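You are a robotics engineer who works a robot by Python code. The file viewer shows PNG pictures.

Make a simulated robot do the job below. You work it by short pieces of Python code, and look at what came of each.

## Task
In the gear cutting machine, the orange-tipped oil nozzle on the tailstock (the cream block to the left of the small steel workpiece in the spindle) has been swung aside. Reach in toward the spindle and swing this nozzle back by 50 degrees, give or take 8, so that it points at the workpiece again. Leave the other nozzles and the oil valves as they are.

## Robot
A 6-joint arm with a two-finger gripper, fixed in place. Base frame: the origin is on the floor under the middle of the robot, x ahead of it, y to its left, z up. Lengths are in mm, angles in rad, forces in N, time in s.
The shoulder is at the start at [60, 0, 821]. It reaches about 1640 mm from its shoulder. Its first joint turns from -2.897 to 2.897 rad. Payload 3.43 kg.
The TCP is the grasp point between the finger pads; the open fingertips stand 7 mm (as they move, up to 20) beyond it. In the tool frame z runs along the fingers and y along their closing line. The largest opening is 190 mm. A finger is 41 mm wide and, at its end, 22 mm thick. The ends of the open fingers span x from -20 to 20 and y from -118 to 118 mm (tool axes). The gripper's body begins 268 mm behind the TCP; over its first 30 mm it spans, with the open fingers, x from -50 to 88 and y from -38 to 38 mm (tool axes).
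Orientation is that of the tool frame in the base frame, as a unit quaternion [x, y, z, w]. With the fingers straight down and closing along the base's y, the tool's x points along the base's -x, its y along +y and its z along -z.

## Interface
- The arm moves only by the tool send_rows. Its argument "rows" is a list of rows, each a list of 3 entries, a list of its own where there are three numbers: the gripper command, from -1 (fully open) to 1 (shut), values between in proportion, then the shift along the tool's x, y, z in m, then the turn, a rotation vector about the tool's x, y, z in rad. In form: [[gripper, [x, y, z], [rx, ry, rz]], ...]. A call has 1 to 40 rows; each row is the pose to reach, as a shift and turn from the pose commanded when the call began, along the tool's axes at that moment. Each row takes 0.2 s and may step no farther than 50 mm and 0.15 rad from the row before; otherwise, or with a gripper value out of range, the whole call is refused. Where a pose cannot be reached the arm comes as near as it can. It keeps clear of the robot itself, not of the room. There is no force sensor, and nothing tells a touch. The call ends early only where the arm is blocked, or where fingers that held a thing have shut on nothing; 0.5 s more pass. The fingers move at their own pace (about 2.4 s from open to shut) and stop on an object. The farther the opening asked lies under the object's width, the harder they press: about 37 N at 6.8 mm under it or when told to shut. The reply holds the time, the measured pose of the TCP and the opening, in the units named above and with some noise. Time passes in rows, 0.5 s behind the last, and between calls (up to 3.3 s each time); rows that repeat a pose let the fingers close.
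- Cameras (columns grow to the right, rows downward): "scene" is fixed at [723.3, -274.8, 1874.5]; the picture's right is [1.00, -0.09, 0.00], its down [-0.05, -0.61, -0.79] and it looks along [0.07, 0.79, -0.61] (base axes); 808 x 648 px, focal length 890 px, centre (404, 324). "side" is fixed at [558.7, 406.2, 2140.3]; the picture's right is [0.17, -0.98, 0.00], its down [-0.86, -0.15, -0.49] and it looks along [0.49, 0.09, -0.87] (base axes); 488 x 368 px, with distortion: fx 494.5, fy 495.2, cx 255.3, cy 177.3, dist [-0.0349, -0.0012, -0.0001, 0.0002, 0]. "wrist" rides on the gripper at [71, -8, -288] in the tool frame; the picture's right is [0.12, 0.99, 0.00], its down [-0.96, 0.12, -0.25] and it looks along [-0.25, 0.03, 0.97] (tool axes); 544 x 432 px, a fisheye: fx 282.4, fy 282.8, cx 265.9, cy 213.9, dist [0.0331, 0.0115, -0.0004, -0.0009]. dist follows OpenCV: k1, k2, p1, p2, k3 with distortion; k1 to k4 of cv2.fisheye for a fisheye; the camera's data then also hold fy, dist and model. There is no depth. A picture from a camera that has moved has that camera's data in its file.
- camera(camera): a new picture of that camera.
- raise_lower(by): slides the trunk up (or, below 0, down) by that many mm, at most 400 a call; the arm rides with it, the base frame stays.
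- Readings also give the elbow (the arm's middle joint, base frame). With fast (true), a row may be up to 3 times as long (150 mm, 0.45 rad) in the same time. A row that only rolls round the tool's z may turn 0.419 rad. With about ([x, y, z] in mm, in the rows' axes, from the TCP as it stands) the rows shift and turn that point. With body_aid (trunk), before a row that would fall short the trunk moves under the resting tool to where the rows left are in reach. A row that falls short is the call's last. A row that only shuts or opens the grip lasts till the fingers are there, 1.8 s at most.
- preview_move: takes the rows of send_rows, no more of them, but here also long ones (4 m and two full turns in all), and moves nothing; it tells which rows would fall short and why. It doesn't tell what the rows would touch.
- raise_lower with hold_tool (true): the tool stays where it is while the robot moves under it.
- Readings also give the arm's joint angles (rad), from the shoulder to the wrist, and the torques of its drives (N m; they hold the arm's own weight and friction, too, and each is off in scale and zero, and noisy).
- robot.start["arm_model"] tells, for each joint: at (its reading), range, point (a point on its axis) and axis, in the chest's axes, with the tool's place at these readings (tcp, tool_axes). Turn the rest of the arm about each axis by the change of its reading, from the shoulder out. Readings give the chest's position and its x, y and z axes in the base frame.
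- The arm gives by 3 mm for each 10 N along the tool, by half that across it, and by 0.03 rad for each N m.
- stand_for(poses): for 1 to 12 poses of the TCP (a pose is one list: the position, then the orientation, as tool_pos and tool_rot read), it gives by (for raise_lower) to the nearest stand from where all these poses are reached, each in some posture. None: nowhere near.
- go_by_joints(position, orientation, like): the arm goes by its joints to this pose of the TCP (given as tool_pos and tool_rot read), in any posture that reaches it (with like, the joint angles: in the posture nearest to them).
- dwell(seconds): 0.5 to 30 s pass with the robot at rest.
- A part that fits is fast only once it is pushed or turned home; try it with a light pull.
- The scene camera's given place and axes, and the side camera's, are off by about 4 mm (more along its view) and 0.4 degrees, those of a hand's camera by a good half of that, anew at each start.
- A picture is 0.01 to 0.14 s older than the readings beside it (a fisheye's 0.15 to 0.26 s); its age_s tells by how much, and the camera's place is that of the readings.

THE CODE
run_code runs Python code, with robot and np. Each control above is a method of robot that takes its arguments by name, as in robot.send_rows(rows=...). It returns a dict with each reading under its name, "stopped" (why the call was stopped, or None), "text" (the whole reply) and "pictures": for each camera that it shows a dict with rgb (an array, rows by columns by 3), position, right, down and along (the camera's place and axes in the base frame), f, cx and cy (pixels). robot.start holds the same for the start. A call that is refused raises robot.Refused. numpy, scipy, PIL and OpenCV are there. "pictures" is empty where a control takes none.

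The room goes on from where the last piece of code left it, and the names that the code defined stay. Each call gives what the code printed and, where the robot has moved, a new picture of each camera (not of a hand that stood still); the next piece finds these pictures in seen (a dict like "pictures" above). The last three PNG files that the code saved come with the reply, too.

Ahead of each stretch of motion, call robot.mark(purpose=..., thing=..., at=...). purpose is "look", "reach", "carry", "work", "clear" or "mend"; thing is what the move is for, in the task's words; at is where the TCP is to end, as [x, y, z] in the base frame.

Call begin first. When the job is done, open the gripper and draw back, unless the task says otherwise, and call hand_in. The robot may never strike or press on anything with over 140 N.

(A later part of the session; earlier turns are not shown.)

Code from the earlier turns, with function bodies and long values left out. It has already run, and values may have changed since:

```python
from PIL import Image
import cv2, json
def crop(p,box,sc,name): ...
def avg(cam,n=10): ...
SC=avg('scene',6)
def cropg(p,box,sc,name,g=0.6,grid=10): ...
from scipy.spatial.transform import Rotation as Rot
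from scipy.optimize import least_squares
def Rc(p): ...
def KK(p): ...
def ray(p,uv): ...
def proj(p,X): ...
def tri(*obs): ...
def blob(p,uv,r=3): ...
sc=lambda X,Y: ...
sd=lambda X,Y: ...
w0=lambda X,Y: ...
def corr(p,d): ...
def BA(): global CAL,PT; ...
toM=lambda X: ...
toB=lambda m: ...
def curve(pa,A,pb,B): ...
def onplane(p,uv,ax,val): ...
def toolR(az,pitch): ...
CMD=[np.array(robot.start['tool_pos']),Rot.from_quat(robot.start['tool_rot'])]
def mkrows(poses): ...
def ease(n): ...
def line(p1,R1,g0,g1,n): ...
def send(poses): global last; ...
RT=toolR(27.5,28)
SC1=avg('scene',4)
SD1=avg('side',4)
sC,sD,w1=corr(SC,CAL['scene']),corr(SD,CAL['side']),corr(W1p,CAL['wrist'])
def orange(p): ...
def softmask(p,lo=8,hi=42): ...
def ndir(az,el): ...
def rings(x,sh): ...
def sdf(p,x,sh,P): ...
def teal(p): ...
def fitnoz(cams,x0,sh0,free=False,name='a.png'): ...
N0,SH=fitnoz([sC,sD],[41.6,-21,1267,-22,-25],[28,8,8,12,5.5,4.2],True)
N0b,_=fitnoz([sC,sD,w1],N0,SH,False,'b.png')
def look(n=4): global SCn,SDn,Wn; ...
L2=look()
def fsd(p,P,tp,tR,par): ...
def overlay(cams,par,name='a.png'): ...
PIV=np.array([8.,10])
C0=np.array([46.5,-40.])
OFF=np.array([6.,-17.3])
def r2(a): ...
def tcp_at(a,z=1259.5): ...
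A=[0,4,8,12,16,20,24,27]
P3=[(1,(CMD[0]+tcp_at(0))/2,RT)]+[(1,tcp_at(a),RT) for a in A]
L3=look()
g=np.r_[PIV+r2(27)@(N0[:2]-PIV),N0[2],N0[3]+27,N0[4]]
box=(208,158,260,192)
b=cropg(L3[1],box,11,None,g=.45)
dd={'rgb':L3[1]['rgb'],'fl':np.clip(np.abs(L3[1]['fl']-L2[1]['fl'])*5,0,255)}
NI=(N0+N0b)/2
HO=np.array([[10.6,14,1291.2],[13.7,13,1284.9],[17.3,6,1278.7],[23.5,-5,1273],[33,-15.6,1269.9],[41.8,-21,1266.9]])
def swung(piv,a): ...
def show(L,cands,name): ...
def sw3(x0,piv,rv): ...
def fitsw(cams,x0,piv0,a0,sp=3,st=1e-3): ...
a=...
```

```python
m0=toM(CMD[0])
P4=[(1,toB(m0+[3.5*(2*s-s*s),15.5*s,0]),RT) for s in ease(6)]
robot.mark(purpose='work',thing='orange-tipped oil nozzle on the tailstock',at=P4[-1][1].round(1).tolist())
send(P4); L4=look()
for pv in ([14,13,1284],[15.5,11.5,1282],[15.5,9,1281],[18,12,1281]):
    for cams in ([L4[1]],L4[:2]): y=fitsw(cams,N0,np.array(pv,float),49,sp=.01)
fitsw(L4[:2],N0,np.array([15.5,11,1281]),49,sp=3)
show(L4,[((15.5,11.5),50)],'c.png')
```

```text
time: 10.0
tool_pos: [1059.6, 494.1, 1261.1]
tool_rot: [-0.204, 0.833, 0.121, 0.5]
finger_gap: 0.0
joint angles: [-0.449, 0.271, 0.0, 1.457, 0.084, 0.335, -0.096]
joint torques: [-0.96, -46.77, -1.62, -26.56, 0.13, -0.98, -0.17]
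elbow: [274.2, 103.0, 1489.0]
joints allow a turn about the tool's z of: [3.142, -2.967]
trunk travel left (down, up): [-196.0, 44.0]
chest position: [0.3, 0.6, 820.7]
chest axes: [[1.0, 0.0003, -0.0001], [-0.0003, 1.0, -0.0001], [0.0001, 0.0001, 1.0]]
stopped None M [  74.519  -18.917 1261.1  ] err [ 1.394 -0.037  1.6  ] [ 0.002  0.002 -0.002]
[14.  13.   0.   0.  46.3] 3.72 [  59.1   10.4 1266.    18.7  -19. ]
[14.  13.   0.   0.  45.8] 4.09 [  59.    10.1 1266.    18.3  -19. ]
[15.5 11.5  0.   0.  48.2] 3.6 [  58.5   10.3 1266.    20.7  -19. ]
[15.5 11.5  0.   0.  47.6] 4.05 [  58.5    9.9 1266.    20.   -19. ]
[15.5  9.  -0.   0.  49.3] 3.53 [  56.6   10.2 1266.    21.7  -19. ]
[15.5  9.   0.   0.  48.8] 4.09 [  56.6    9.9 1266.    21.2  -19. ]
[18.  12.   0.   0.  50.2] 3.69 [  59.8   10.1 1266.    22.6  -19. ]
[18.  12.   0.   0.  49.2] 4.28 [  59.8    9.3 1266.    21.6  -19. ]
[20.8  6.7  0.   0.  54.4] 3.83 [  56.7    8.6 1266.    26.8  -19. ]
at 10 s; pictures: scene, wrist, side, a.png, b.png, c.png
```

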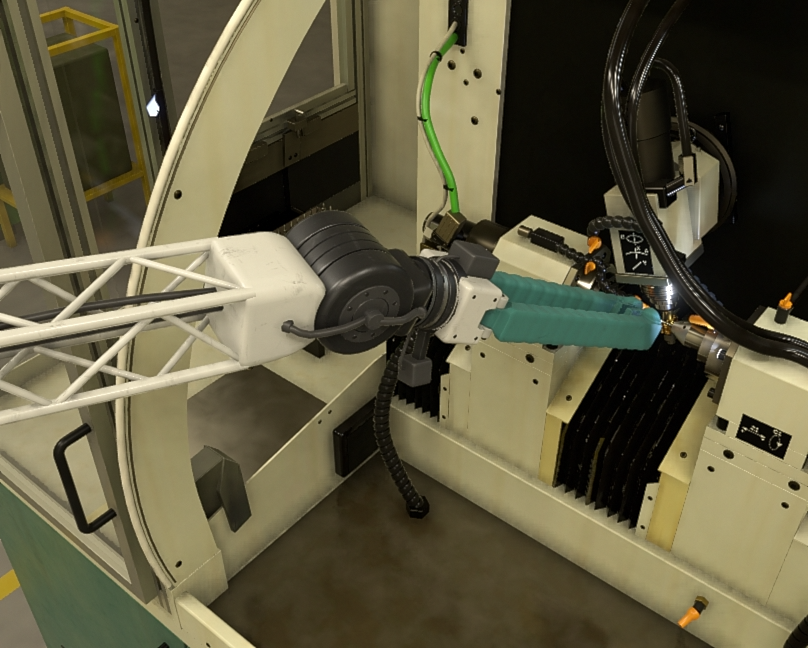

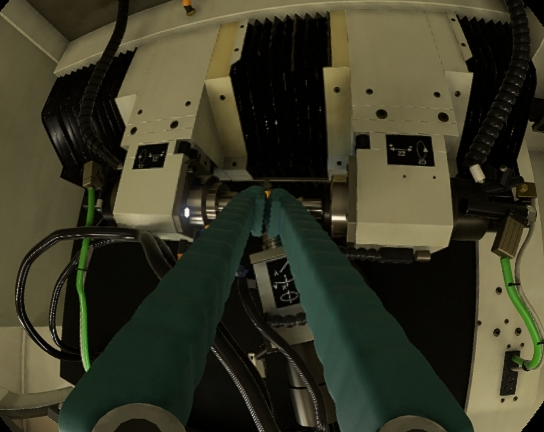

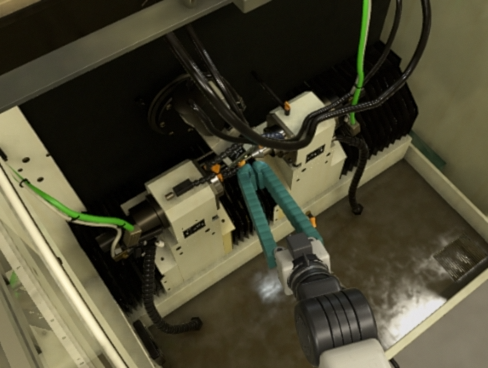

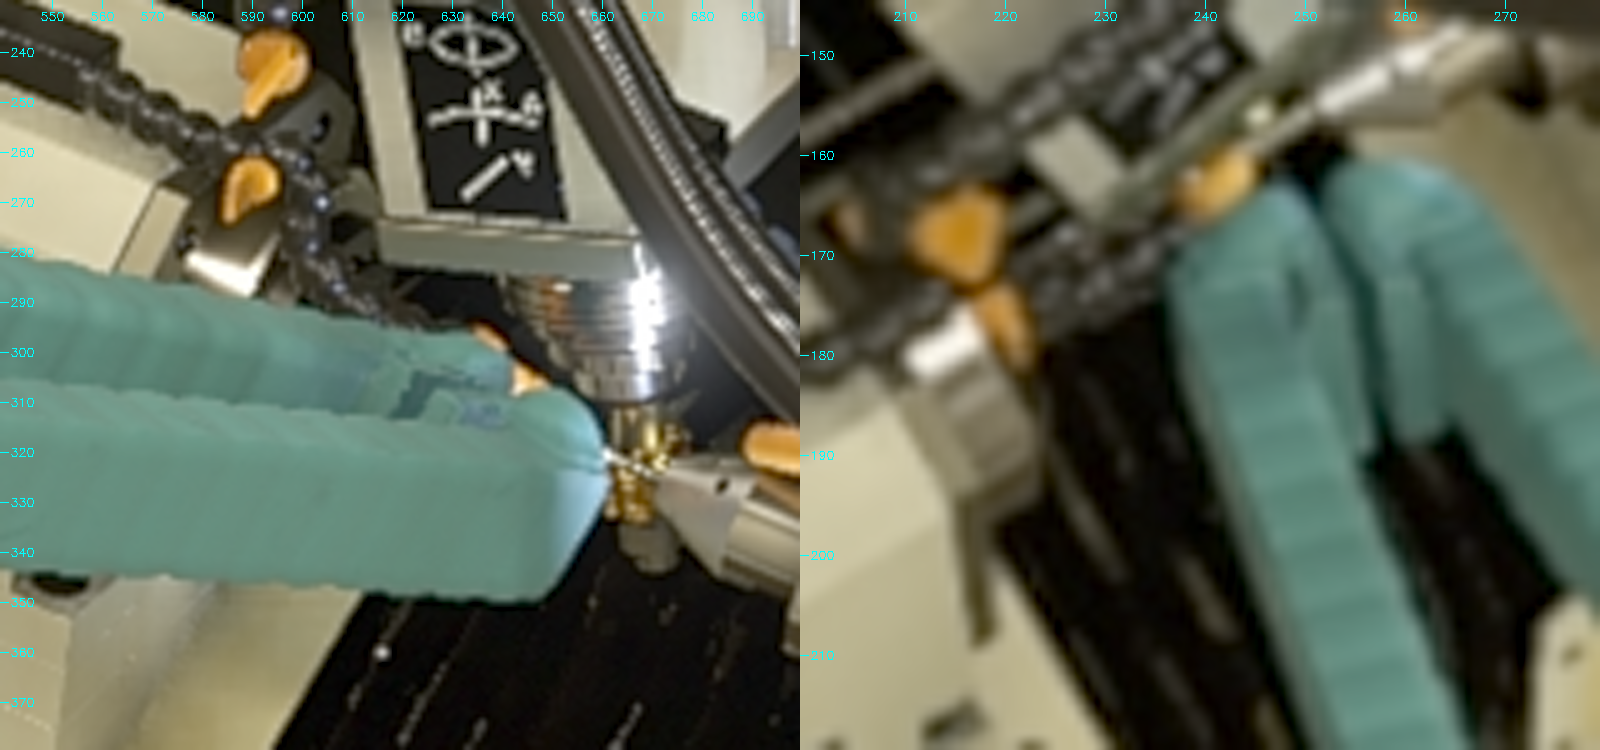

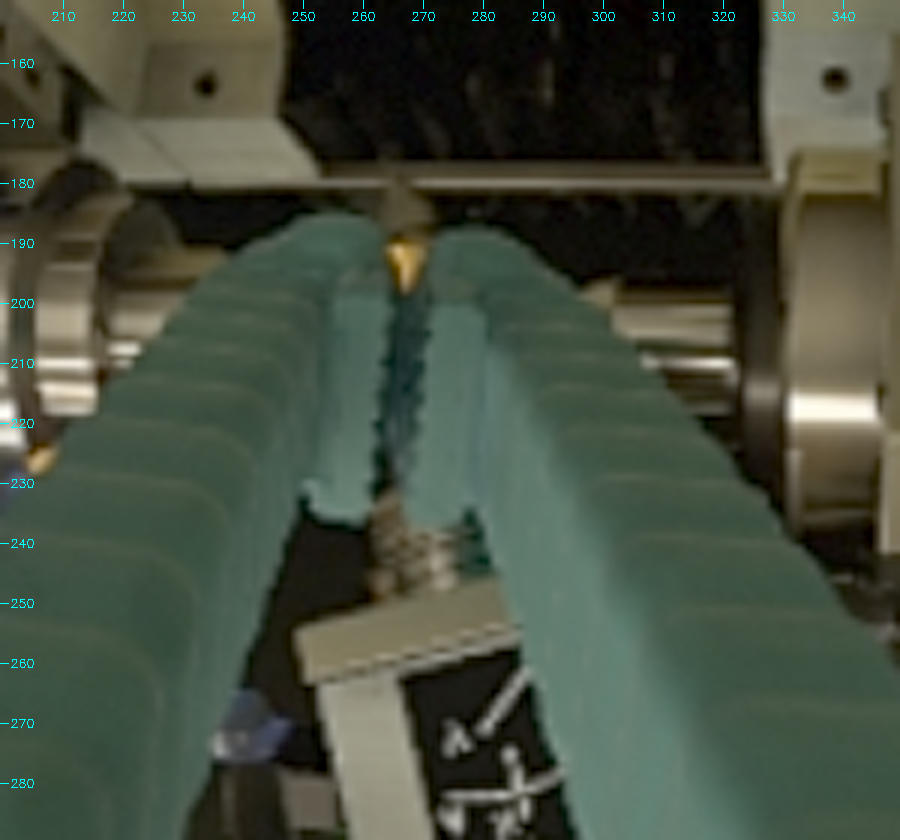

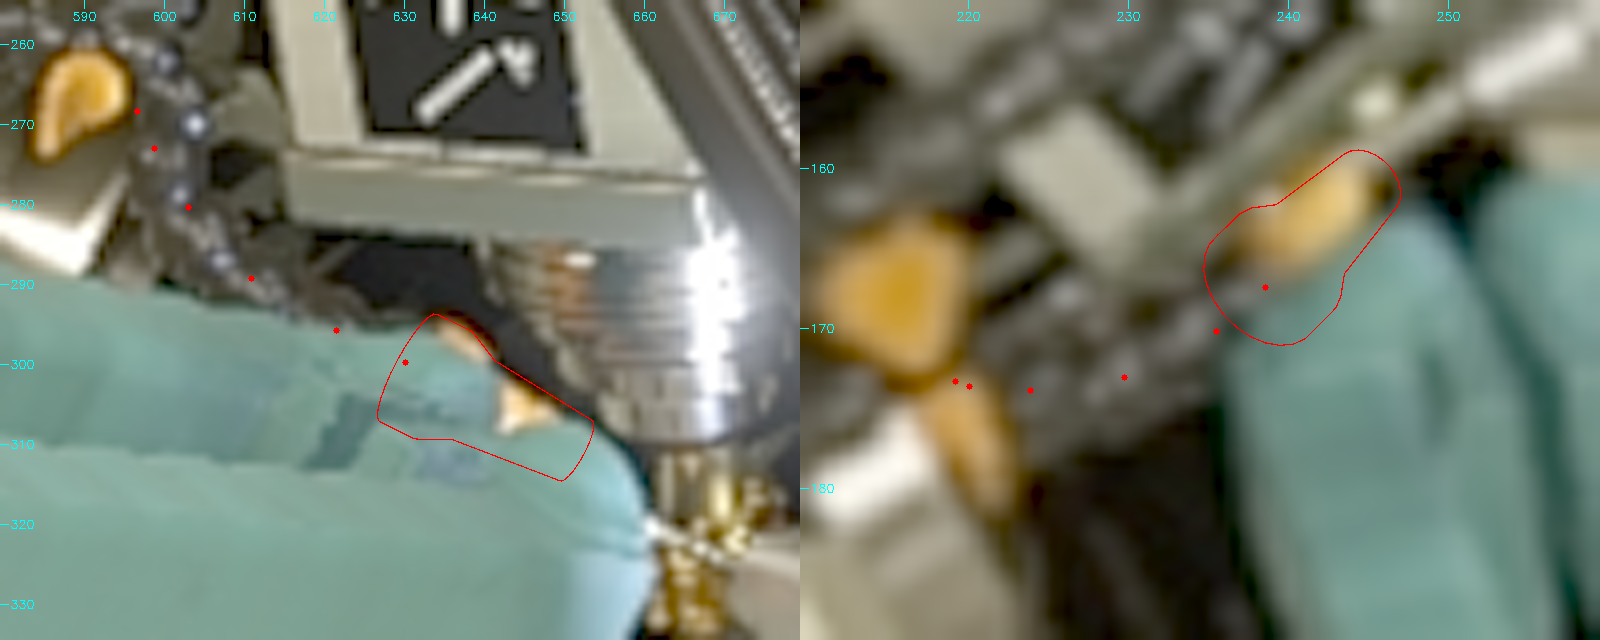

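```python
W5=toB([2,-245,1295])
P5=line(W5,RT,1,-1,15)
P5=[(float(np.clip(1-2*(i-3)/11,-1,1)),p,R) for i,(g,p,R) in enumerate(P5)]
robot.mark(purpose='clear',thing='orange-tipped oil nozzle on the tailstock',at=W5.round(1).tolist())
send(P5); L5=look(6)
g=sw3(N0,np.array([15.5,11,1281]),[0,0,49])
N5,_=fitnoz(L5[:2],g,SH,False,'c.png')
N5b,_=fitnoz(L5,g,SH,False,'c.png')
print('swing',N5[3]-N0[3],N5b[3]-N0b[3])
fitsw(L5[:2],N0,np.array([15.5,11,1281]),49,sp=3)
fitsw(L5[:1],NI,np.array([15.5,11,1281]),49,sp=5)
fitsw(L5[:2],N0,np.array([15.5,11,1281]),49,sp=3,st=8)
```

```text
time: 13.5
tool_pos: [850.1, 384.3, 1296.2]
tool_rot: [-0.203, 0.832, 0.122, 0.502]
finger_gap: 190.2
joint angles: [-0.435, -0.07, 0.0, 1.813, 0.127, 0.314, -0.141]
joint torques: [0.49, -21.85, -1.5, -27.4, -0.01, -0.98, -0.09]
elbow: [57.3, -0.4, 1530.7]
joints allow a turn about the tool's z of: [3.142, -2.793]
trunk travel left (down, up): [-196.0, 44.0]
chest position: [0.4, 0.6, 820.7]
chest axes: [[1.0, 0.0, -0.0001], [0.0, 1.0, -0.0001], [0.0001, 0.0001, 1.0]]
stopped None M [   3.054 -244.391 1296.2  ] err [ 1.177 -0.31   1.2  ] [ 0.002 -0.003  0.   ]
base [  62.6   10.5 1267.5] az,el [ 49.8 -38. ] end [  76.4   26.8 1250.8] shape [27.1  8.7  5.6 10.5  6.4  4.9] cost 15.05
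base [  62.8    9.7 1267.9] az,el [ 49. -37.] end [  77.    26.1 1251.6] shape [27.1  8.7  5.6 10.5  6.4  4.9] cost 18.38
swing 77.3788460484044 75.58966211024287
[ 8.4 13.5  0.   0.  43.5] 35.69 [  57.6   12.2 1266.    15.9  -19. ]
[ 5.  15.7 -0.  -0.  41.2] 19.6 [  57.1   13.5 1265.4   14.2  -20.4]
[ 30.2   7.4 -28.6  14.5  84.5] 29.21 [  61.9   11.4 1266.7   46.2  -36.6]
at 13 s; pictures: scene, wrist, side, a.png, b.png, c.png
```

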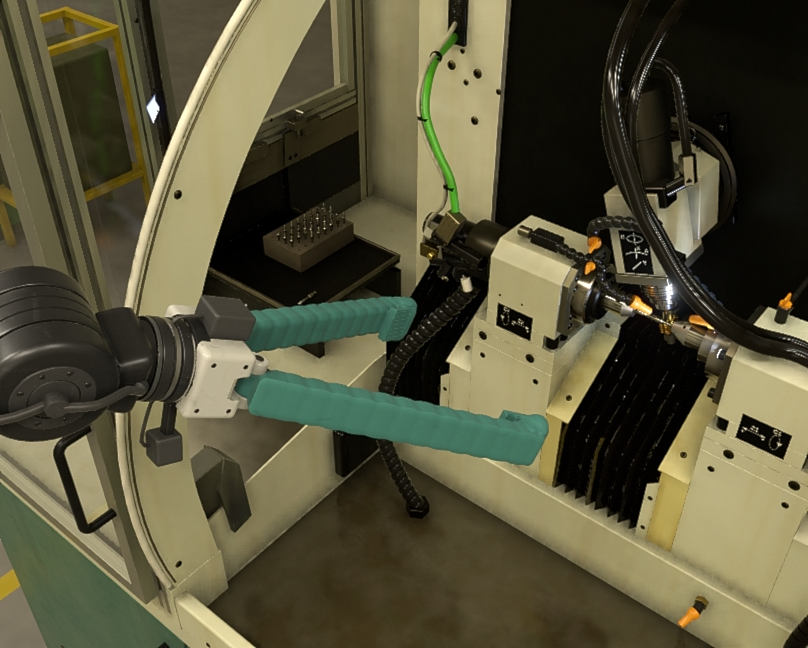

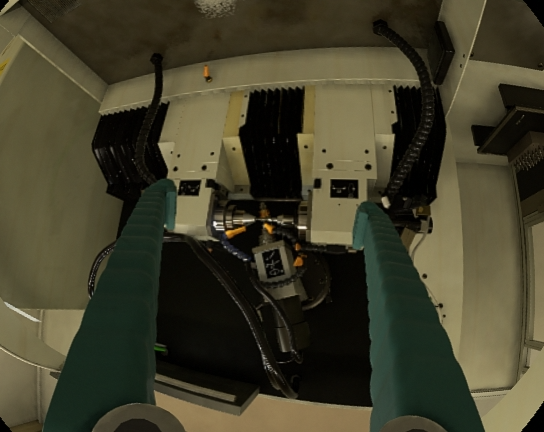

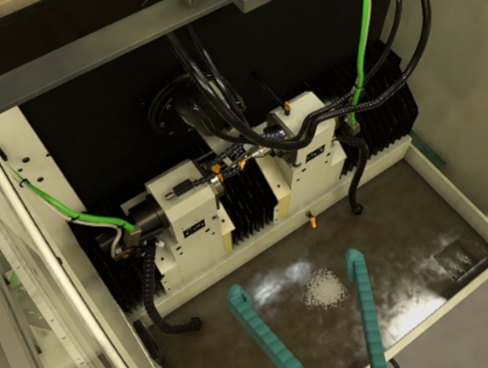

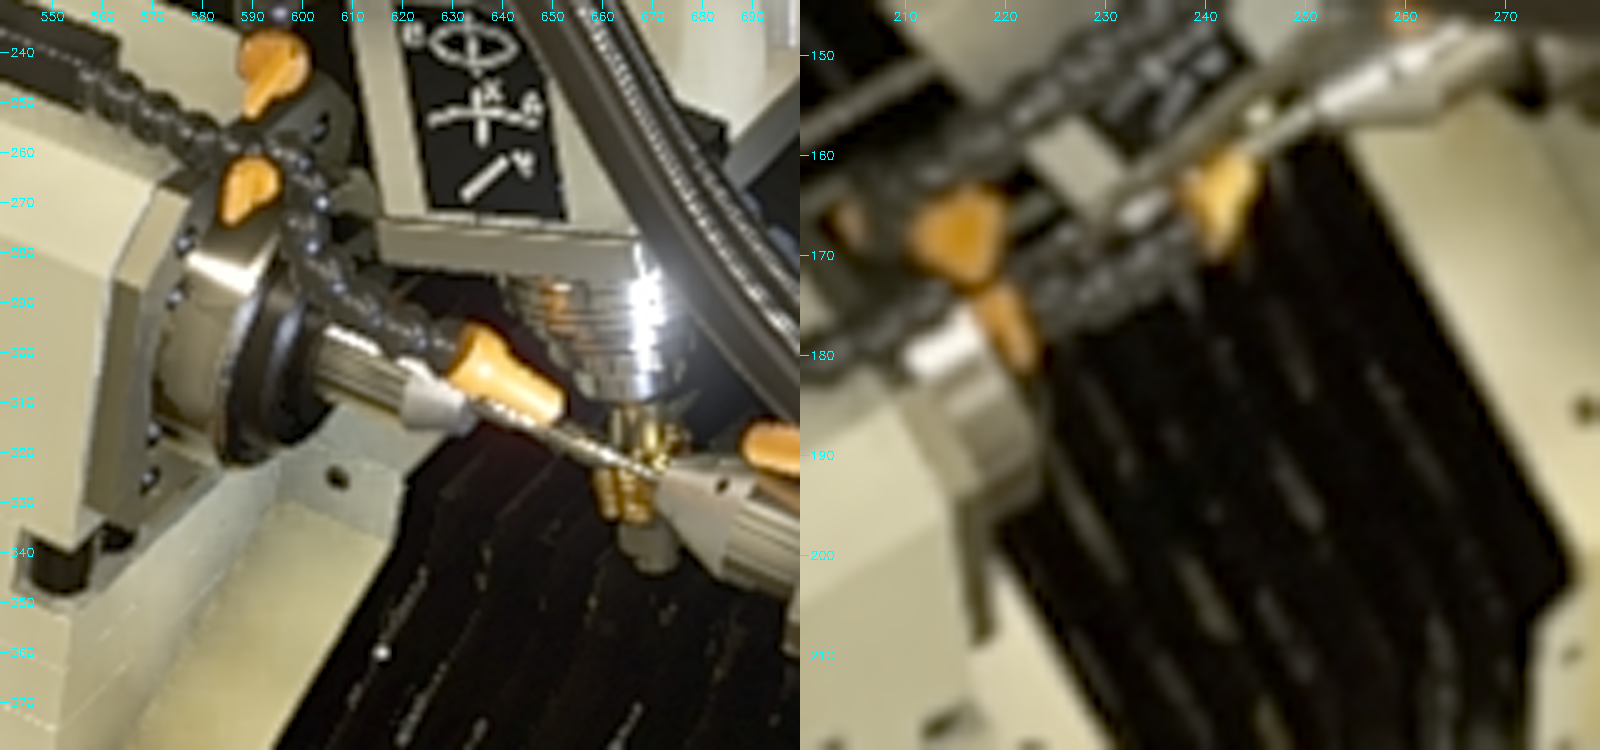

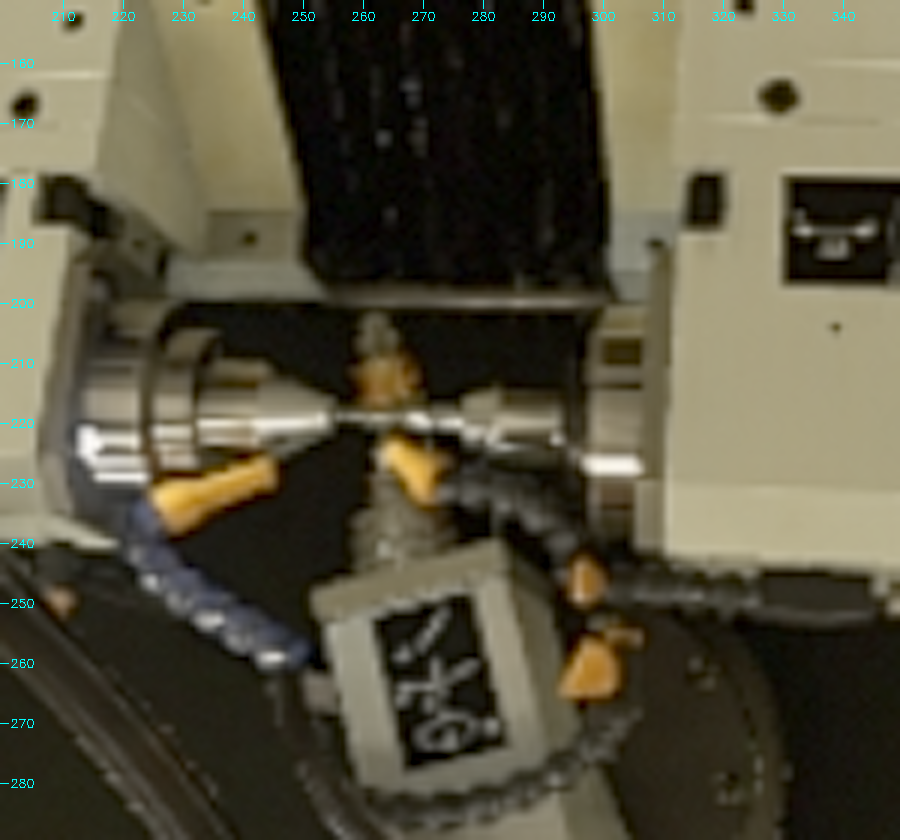

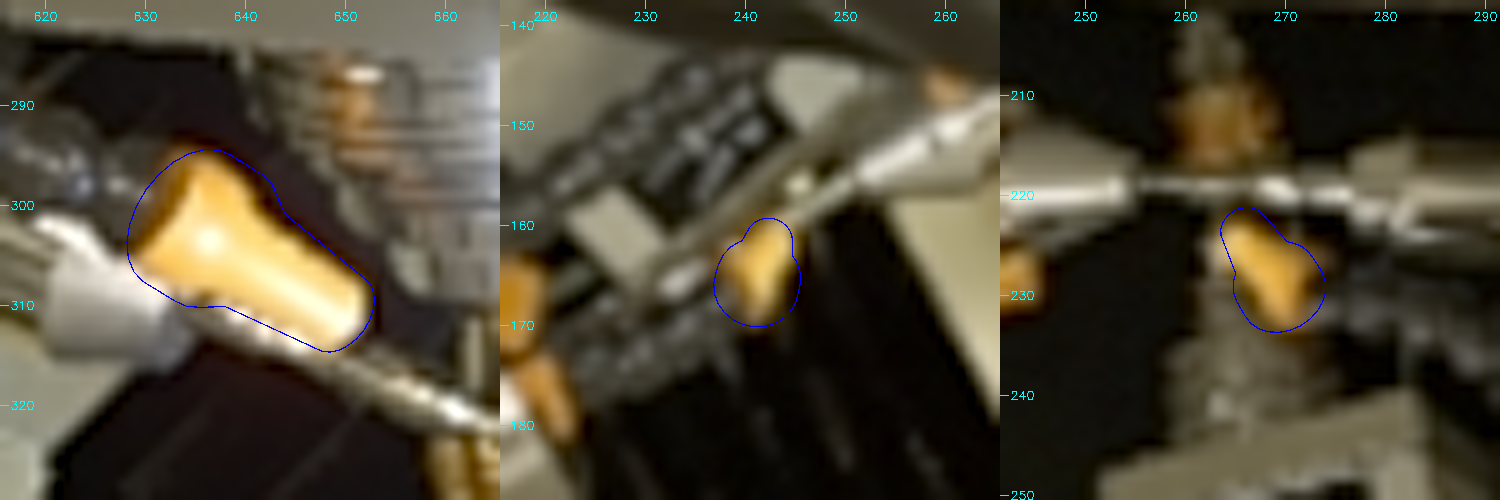

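```python
B,e=tri((L5[0],(632,300.7)),(L5[1],(239.3,167)),(L5[2],(272.3,229.5))); print('base',toM(B),e)
T,e=tri((L5[0],(650.3,311.5)),(L5[1],(243.7,161.8)),(L5[2],(265,224))); print('end',toM(T),e)
d=toM(T)-toM(B); print(np.linalg.norm(d),np.degrees(np.arctan2(d[1],d[0])),np.degrees(np.arcsin(d[2]/np.linalg.norm(d))))
def omask(p):
    a=p['fl']; r,g,b=a[...,0],a[...,1],a[...,2]
    return r,g,b
I0=[corr(SC1,CAL['scene']),corr(SD1,CAL['side']),w1]
rows=[]
for cams,cen in ((I0,[54,-26,1261]),(L5,[68,17,1260])):
    ims=[]
    for p,h in zip(cams,(20,12,12)):
        c=proj(p,toB(cen)).round().astype(int); ims.append(cropg(p,(c[0]-h,c[1]-h,c[0]+h,c[1]+h),240//h,None,g=.6,grid=5))
    rows.append(np.hstack(ims))
Image.fromarray(np.vstack(rows)).save('a.png')
Image.fromarray(np.hstack([cropg(I0[0],(580,255,660,335),10,None,g=.42),cropg(L5[0],(580,255,660,335),10,None,g=.42)])).save('b.png')
Image.fromarray(np.hstack([cropg(I0[2],(252,205,307,255),14,None,g=.42),cropg(L5[2],(254,207,309,257),14,None,g=.42)])).save('c.png')
```

```text
base [  59.035   11.438 1266.355] [array([-0.3, -0.2]), array([-0.2, -0. ]), array([-0.3, -0.1])]
end [  78.41    23.463 1253.214] [array([-0.5, -0.2]), array([-0. , -0.2]), array([-0.2, -0.2])]
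26.318719611456608 31.826657094375154 -29.95505526723655
at 13 s; pictures: a.png, b.png, c.png
```

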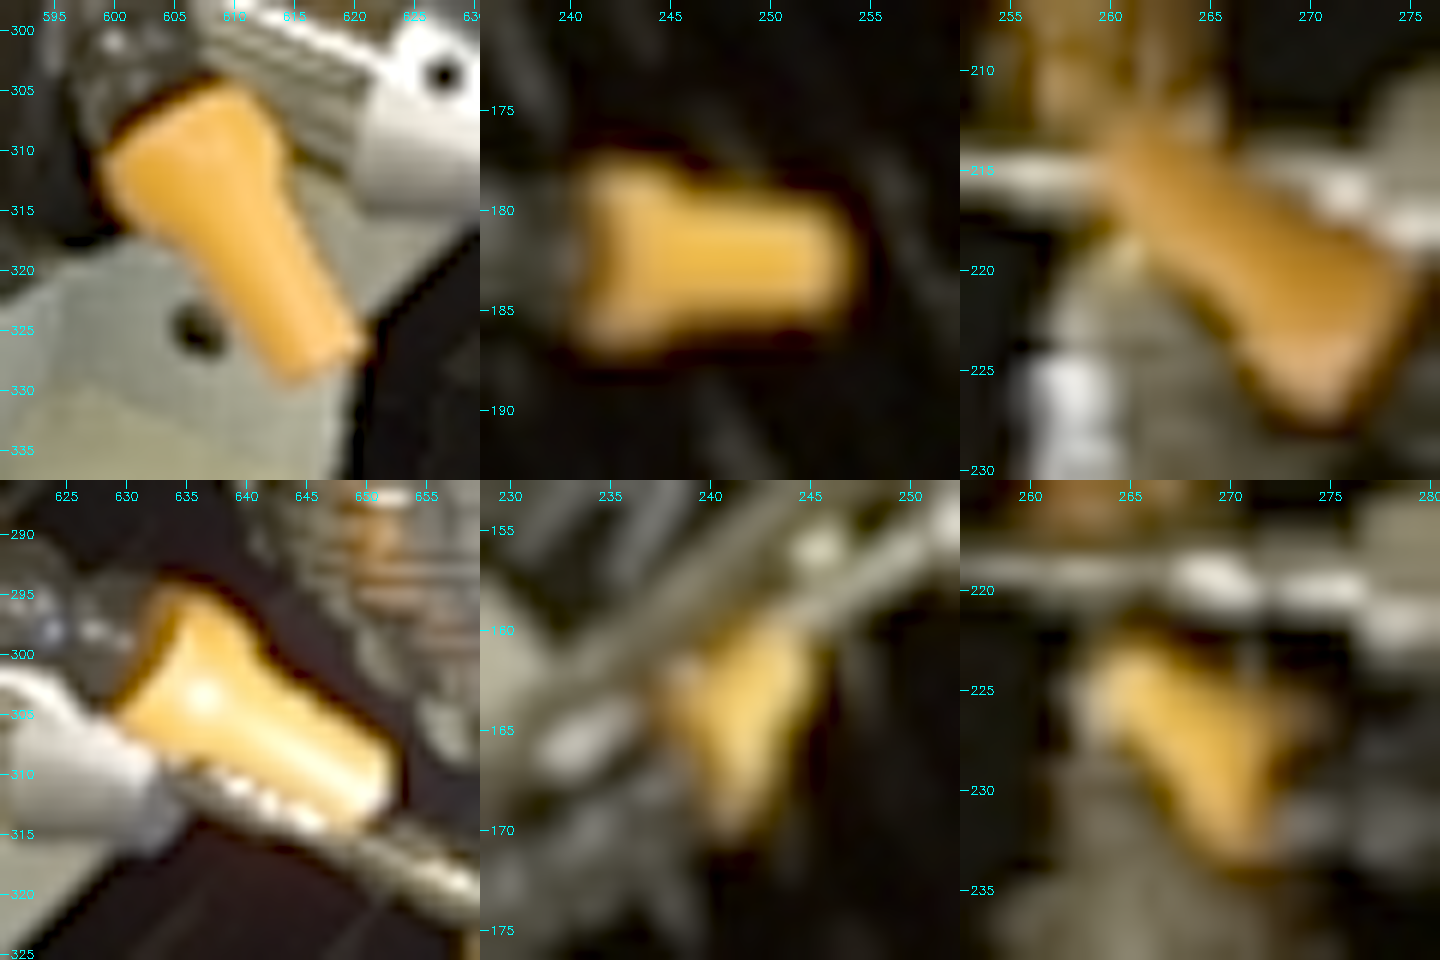

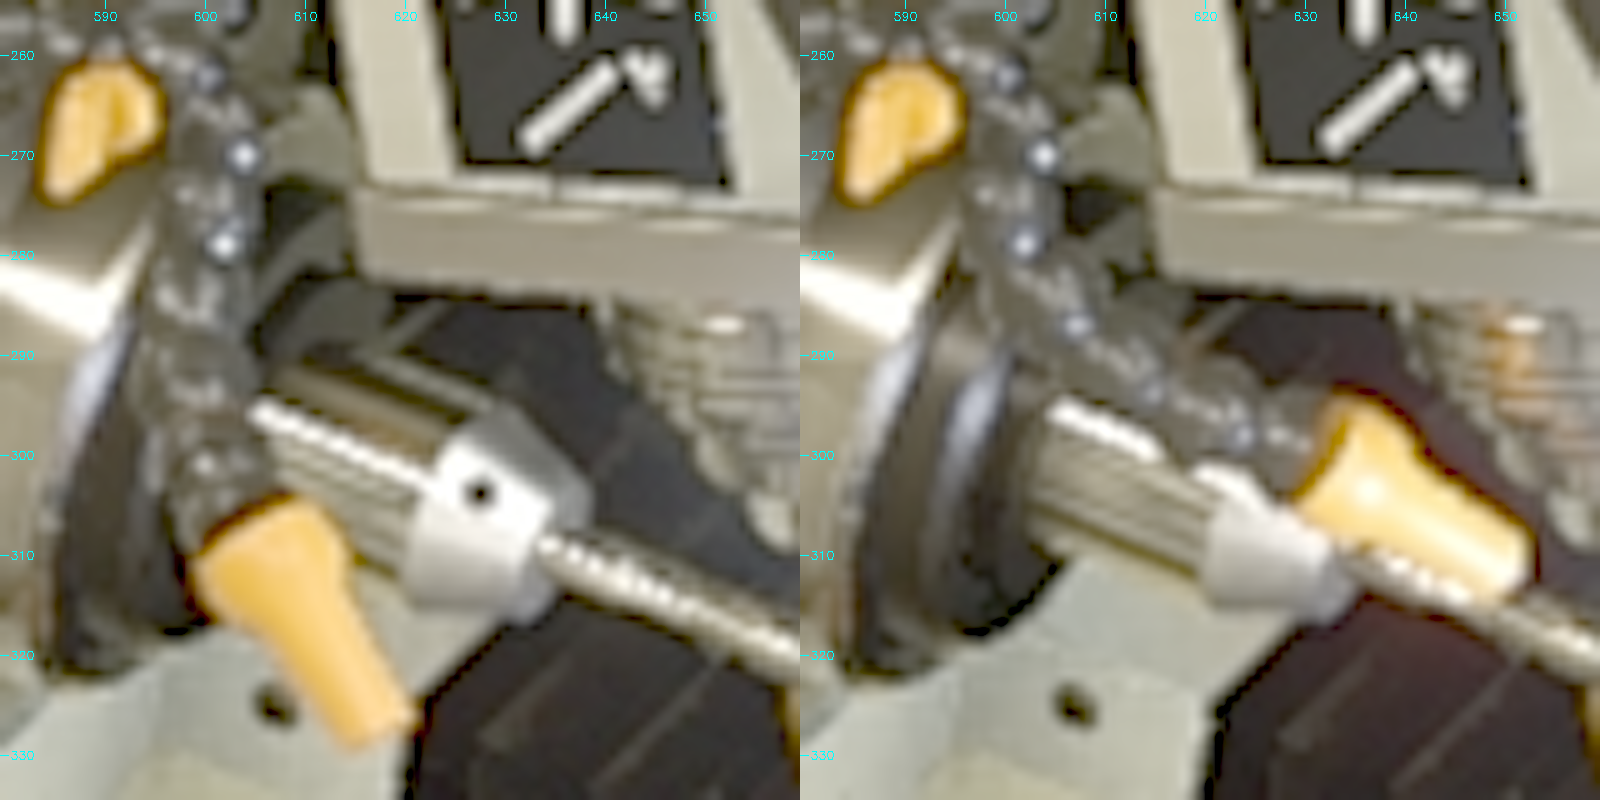

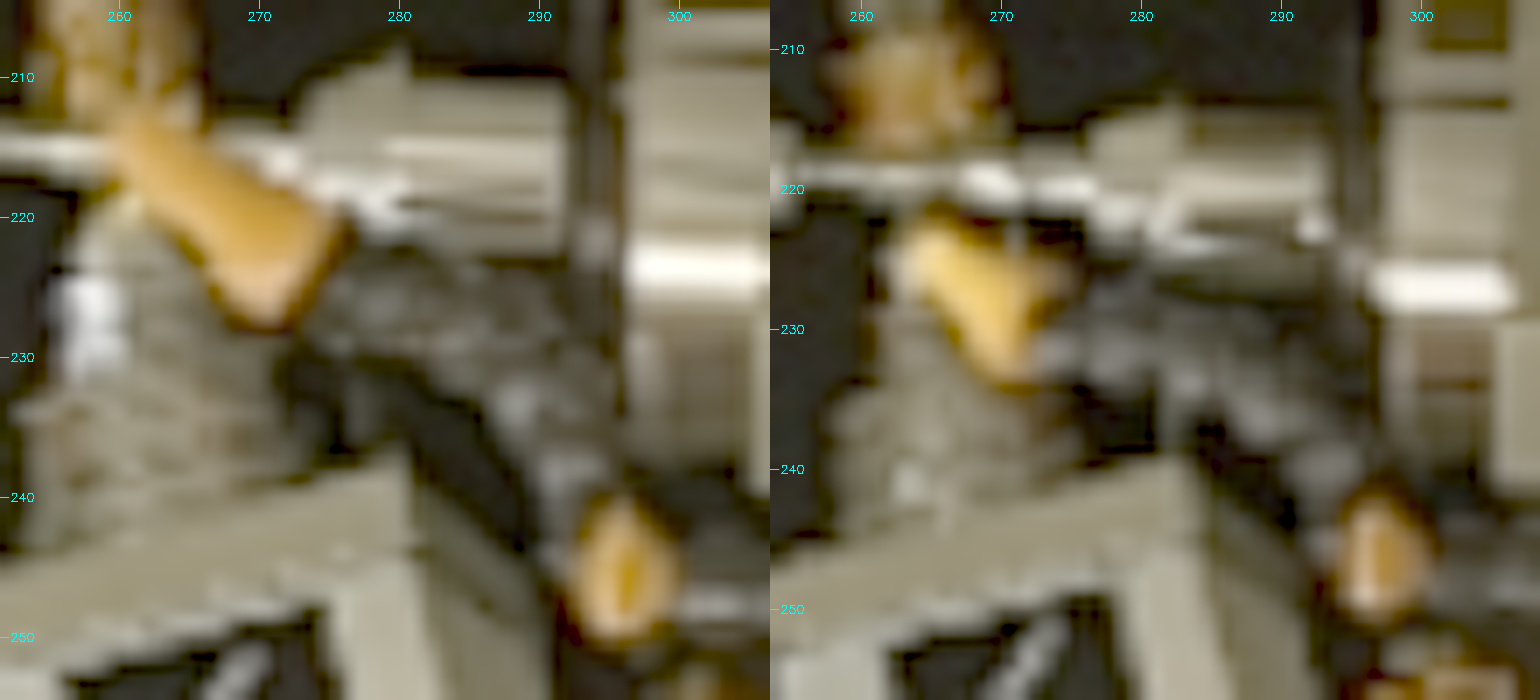

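```python
o0={'b':[(604.8,307.7),(240.8,182.3),(273.3,224.3)],'t':[(617.7,327.5),(253.2,182.5),(260,214.5)]}
o1={'b':[(632,300.3),(239.3,166.8),(272.4,229.5)],'t':[(650.2,311.3),(243.7,161.6),(265,224)]}
for pv in ((601,272),(600.5,276),(600,281)):
    def f(x):
        P=x[:3]; R=Rot.from_euler('z',x[3],degrees=True); r=[(proj(L5[0],toB(P))-pv)*.7]
        for k,X in (('b',x[4:7]),('t',x[7:10])):
            r+=[proj(p,toB(X))-uv for p,uv in zip(I0,o0[k])]+[proj(p,toB(P+R.apply(X-P)))-uv for p,uv in zip(L5,o1[k])]
        return np.concatenate(r)
    s_=least_squares(f,[15,11,1281,50,42,-21,1266,65,-30,1254]); cov=np.linalg.inv(s_.jac.T@s_.jac)*.25
    print(s_.x.round(1),'sd angle',np.sqrt(cov[3,3]).round(1),'rms',np.sqrt(np.mean(s_.fun**2)).round(2),'pivot in wrist',proj(w1,toB(s_.x[:3])).round(1))
for k,b in {'valveA':(584,233,605,256),'valveB':(580,259,597,277),'other nozzle':(685,310,718,331),'valveR':(775,288,797,312),'low nozzle':(675,603,703,630)}.items():
    o=[]
    for p in (SC,L5[0]):
        m=softmask(p)[b[1]:b[3],b[0]:b[2]]; Y,X=np.mgrid[b[1]:b[3],b[0]:b[2]]; o.append(np.array([(m*X).sum()/m.sum(),(m*Y).sum()/m.sum(),m.sum()]).round(1))
    print(k,*o)
```

```text
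[  14.6   13.8 1285.5   48.9   41.9  -21.1 1266.7   64.3  -28.  1253.2] sd angle 1.3 rms 0.29 pivot in wrist [292.2 240.1]
[  14.8   13.8 1280.    49.1   41.9  -21.  1266.7   64.3  -28.  1253.2] sd angle 1.3 rms 0.29 pivot in wrist [292.4 236.9]
[  15.3   13.6 1273.2   49.6   41.9  -21.  1266.7   64.3  -28.  1253.2] sd angle 1.3 rms 0.28 pivot in wrist [292.4 232.9]
valveA [593.3 243.5 194.3] [593.3 243.5 193.9]
valveB [589.2 267.1 123.5] [589.1 267.2 126.1]
other nozzle [698.2 321.7 213.7] [697.8 321.9 223.6]
valveR [786.  301.6 173.4] [786.  301.6 172.7]
low nozzle [688.5 616.7 286.8] [688.6 616.8 287.2]
at 13 s; pictures: none, as the robot has not moved
```

Request:
hand_in()

```text
Handed in.
```

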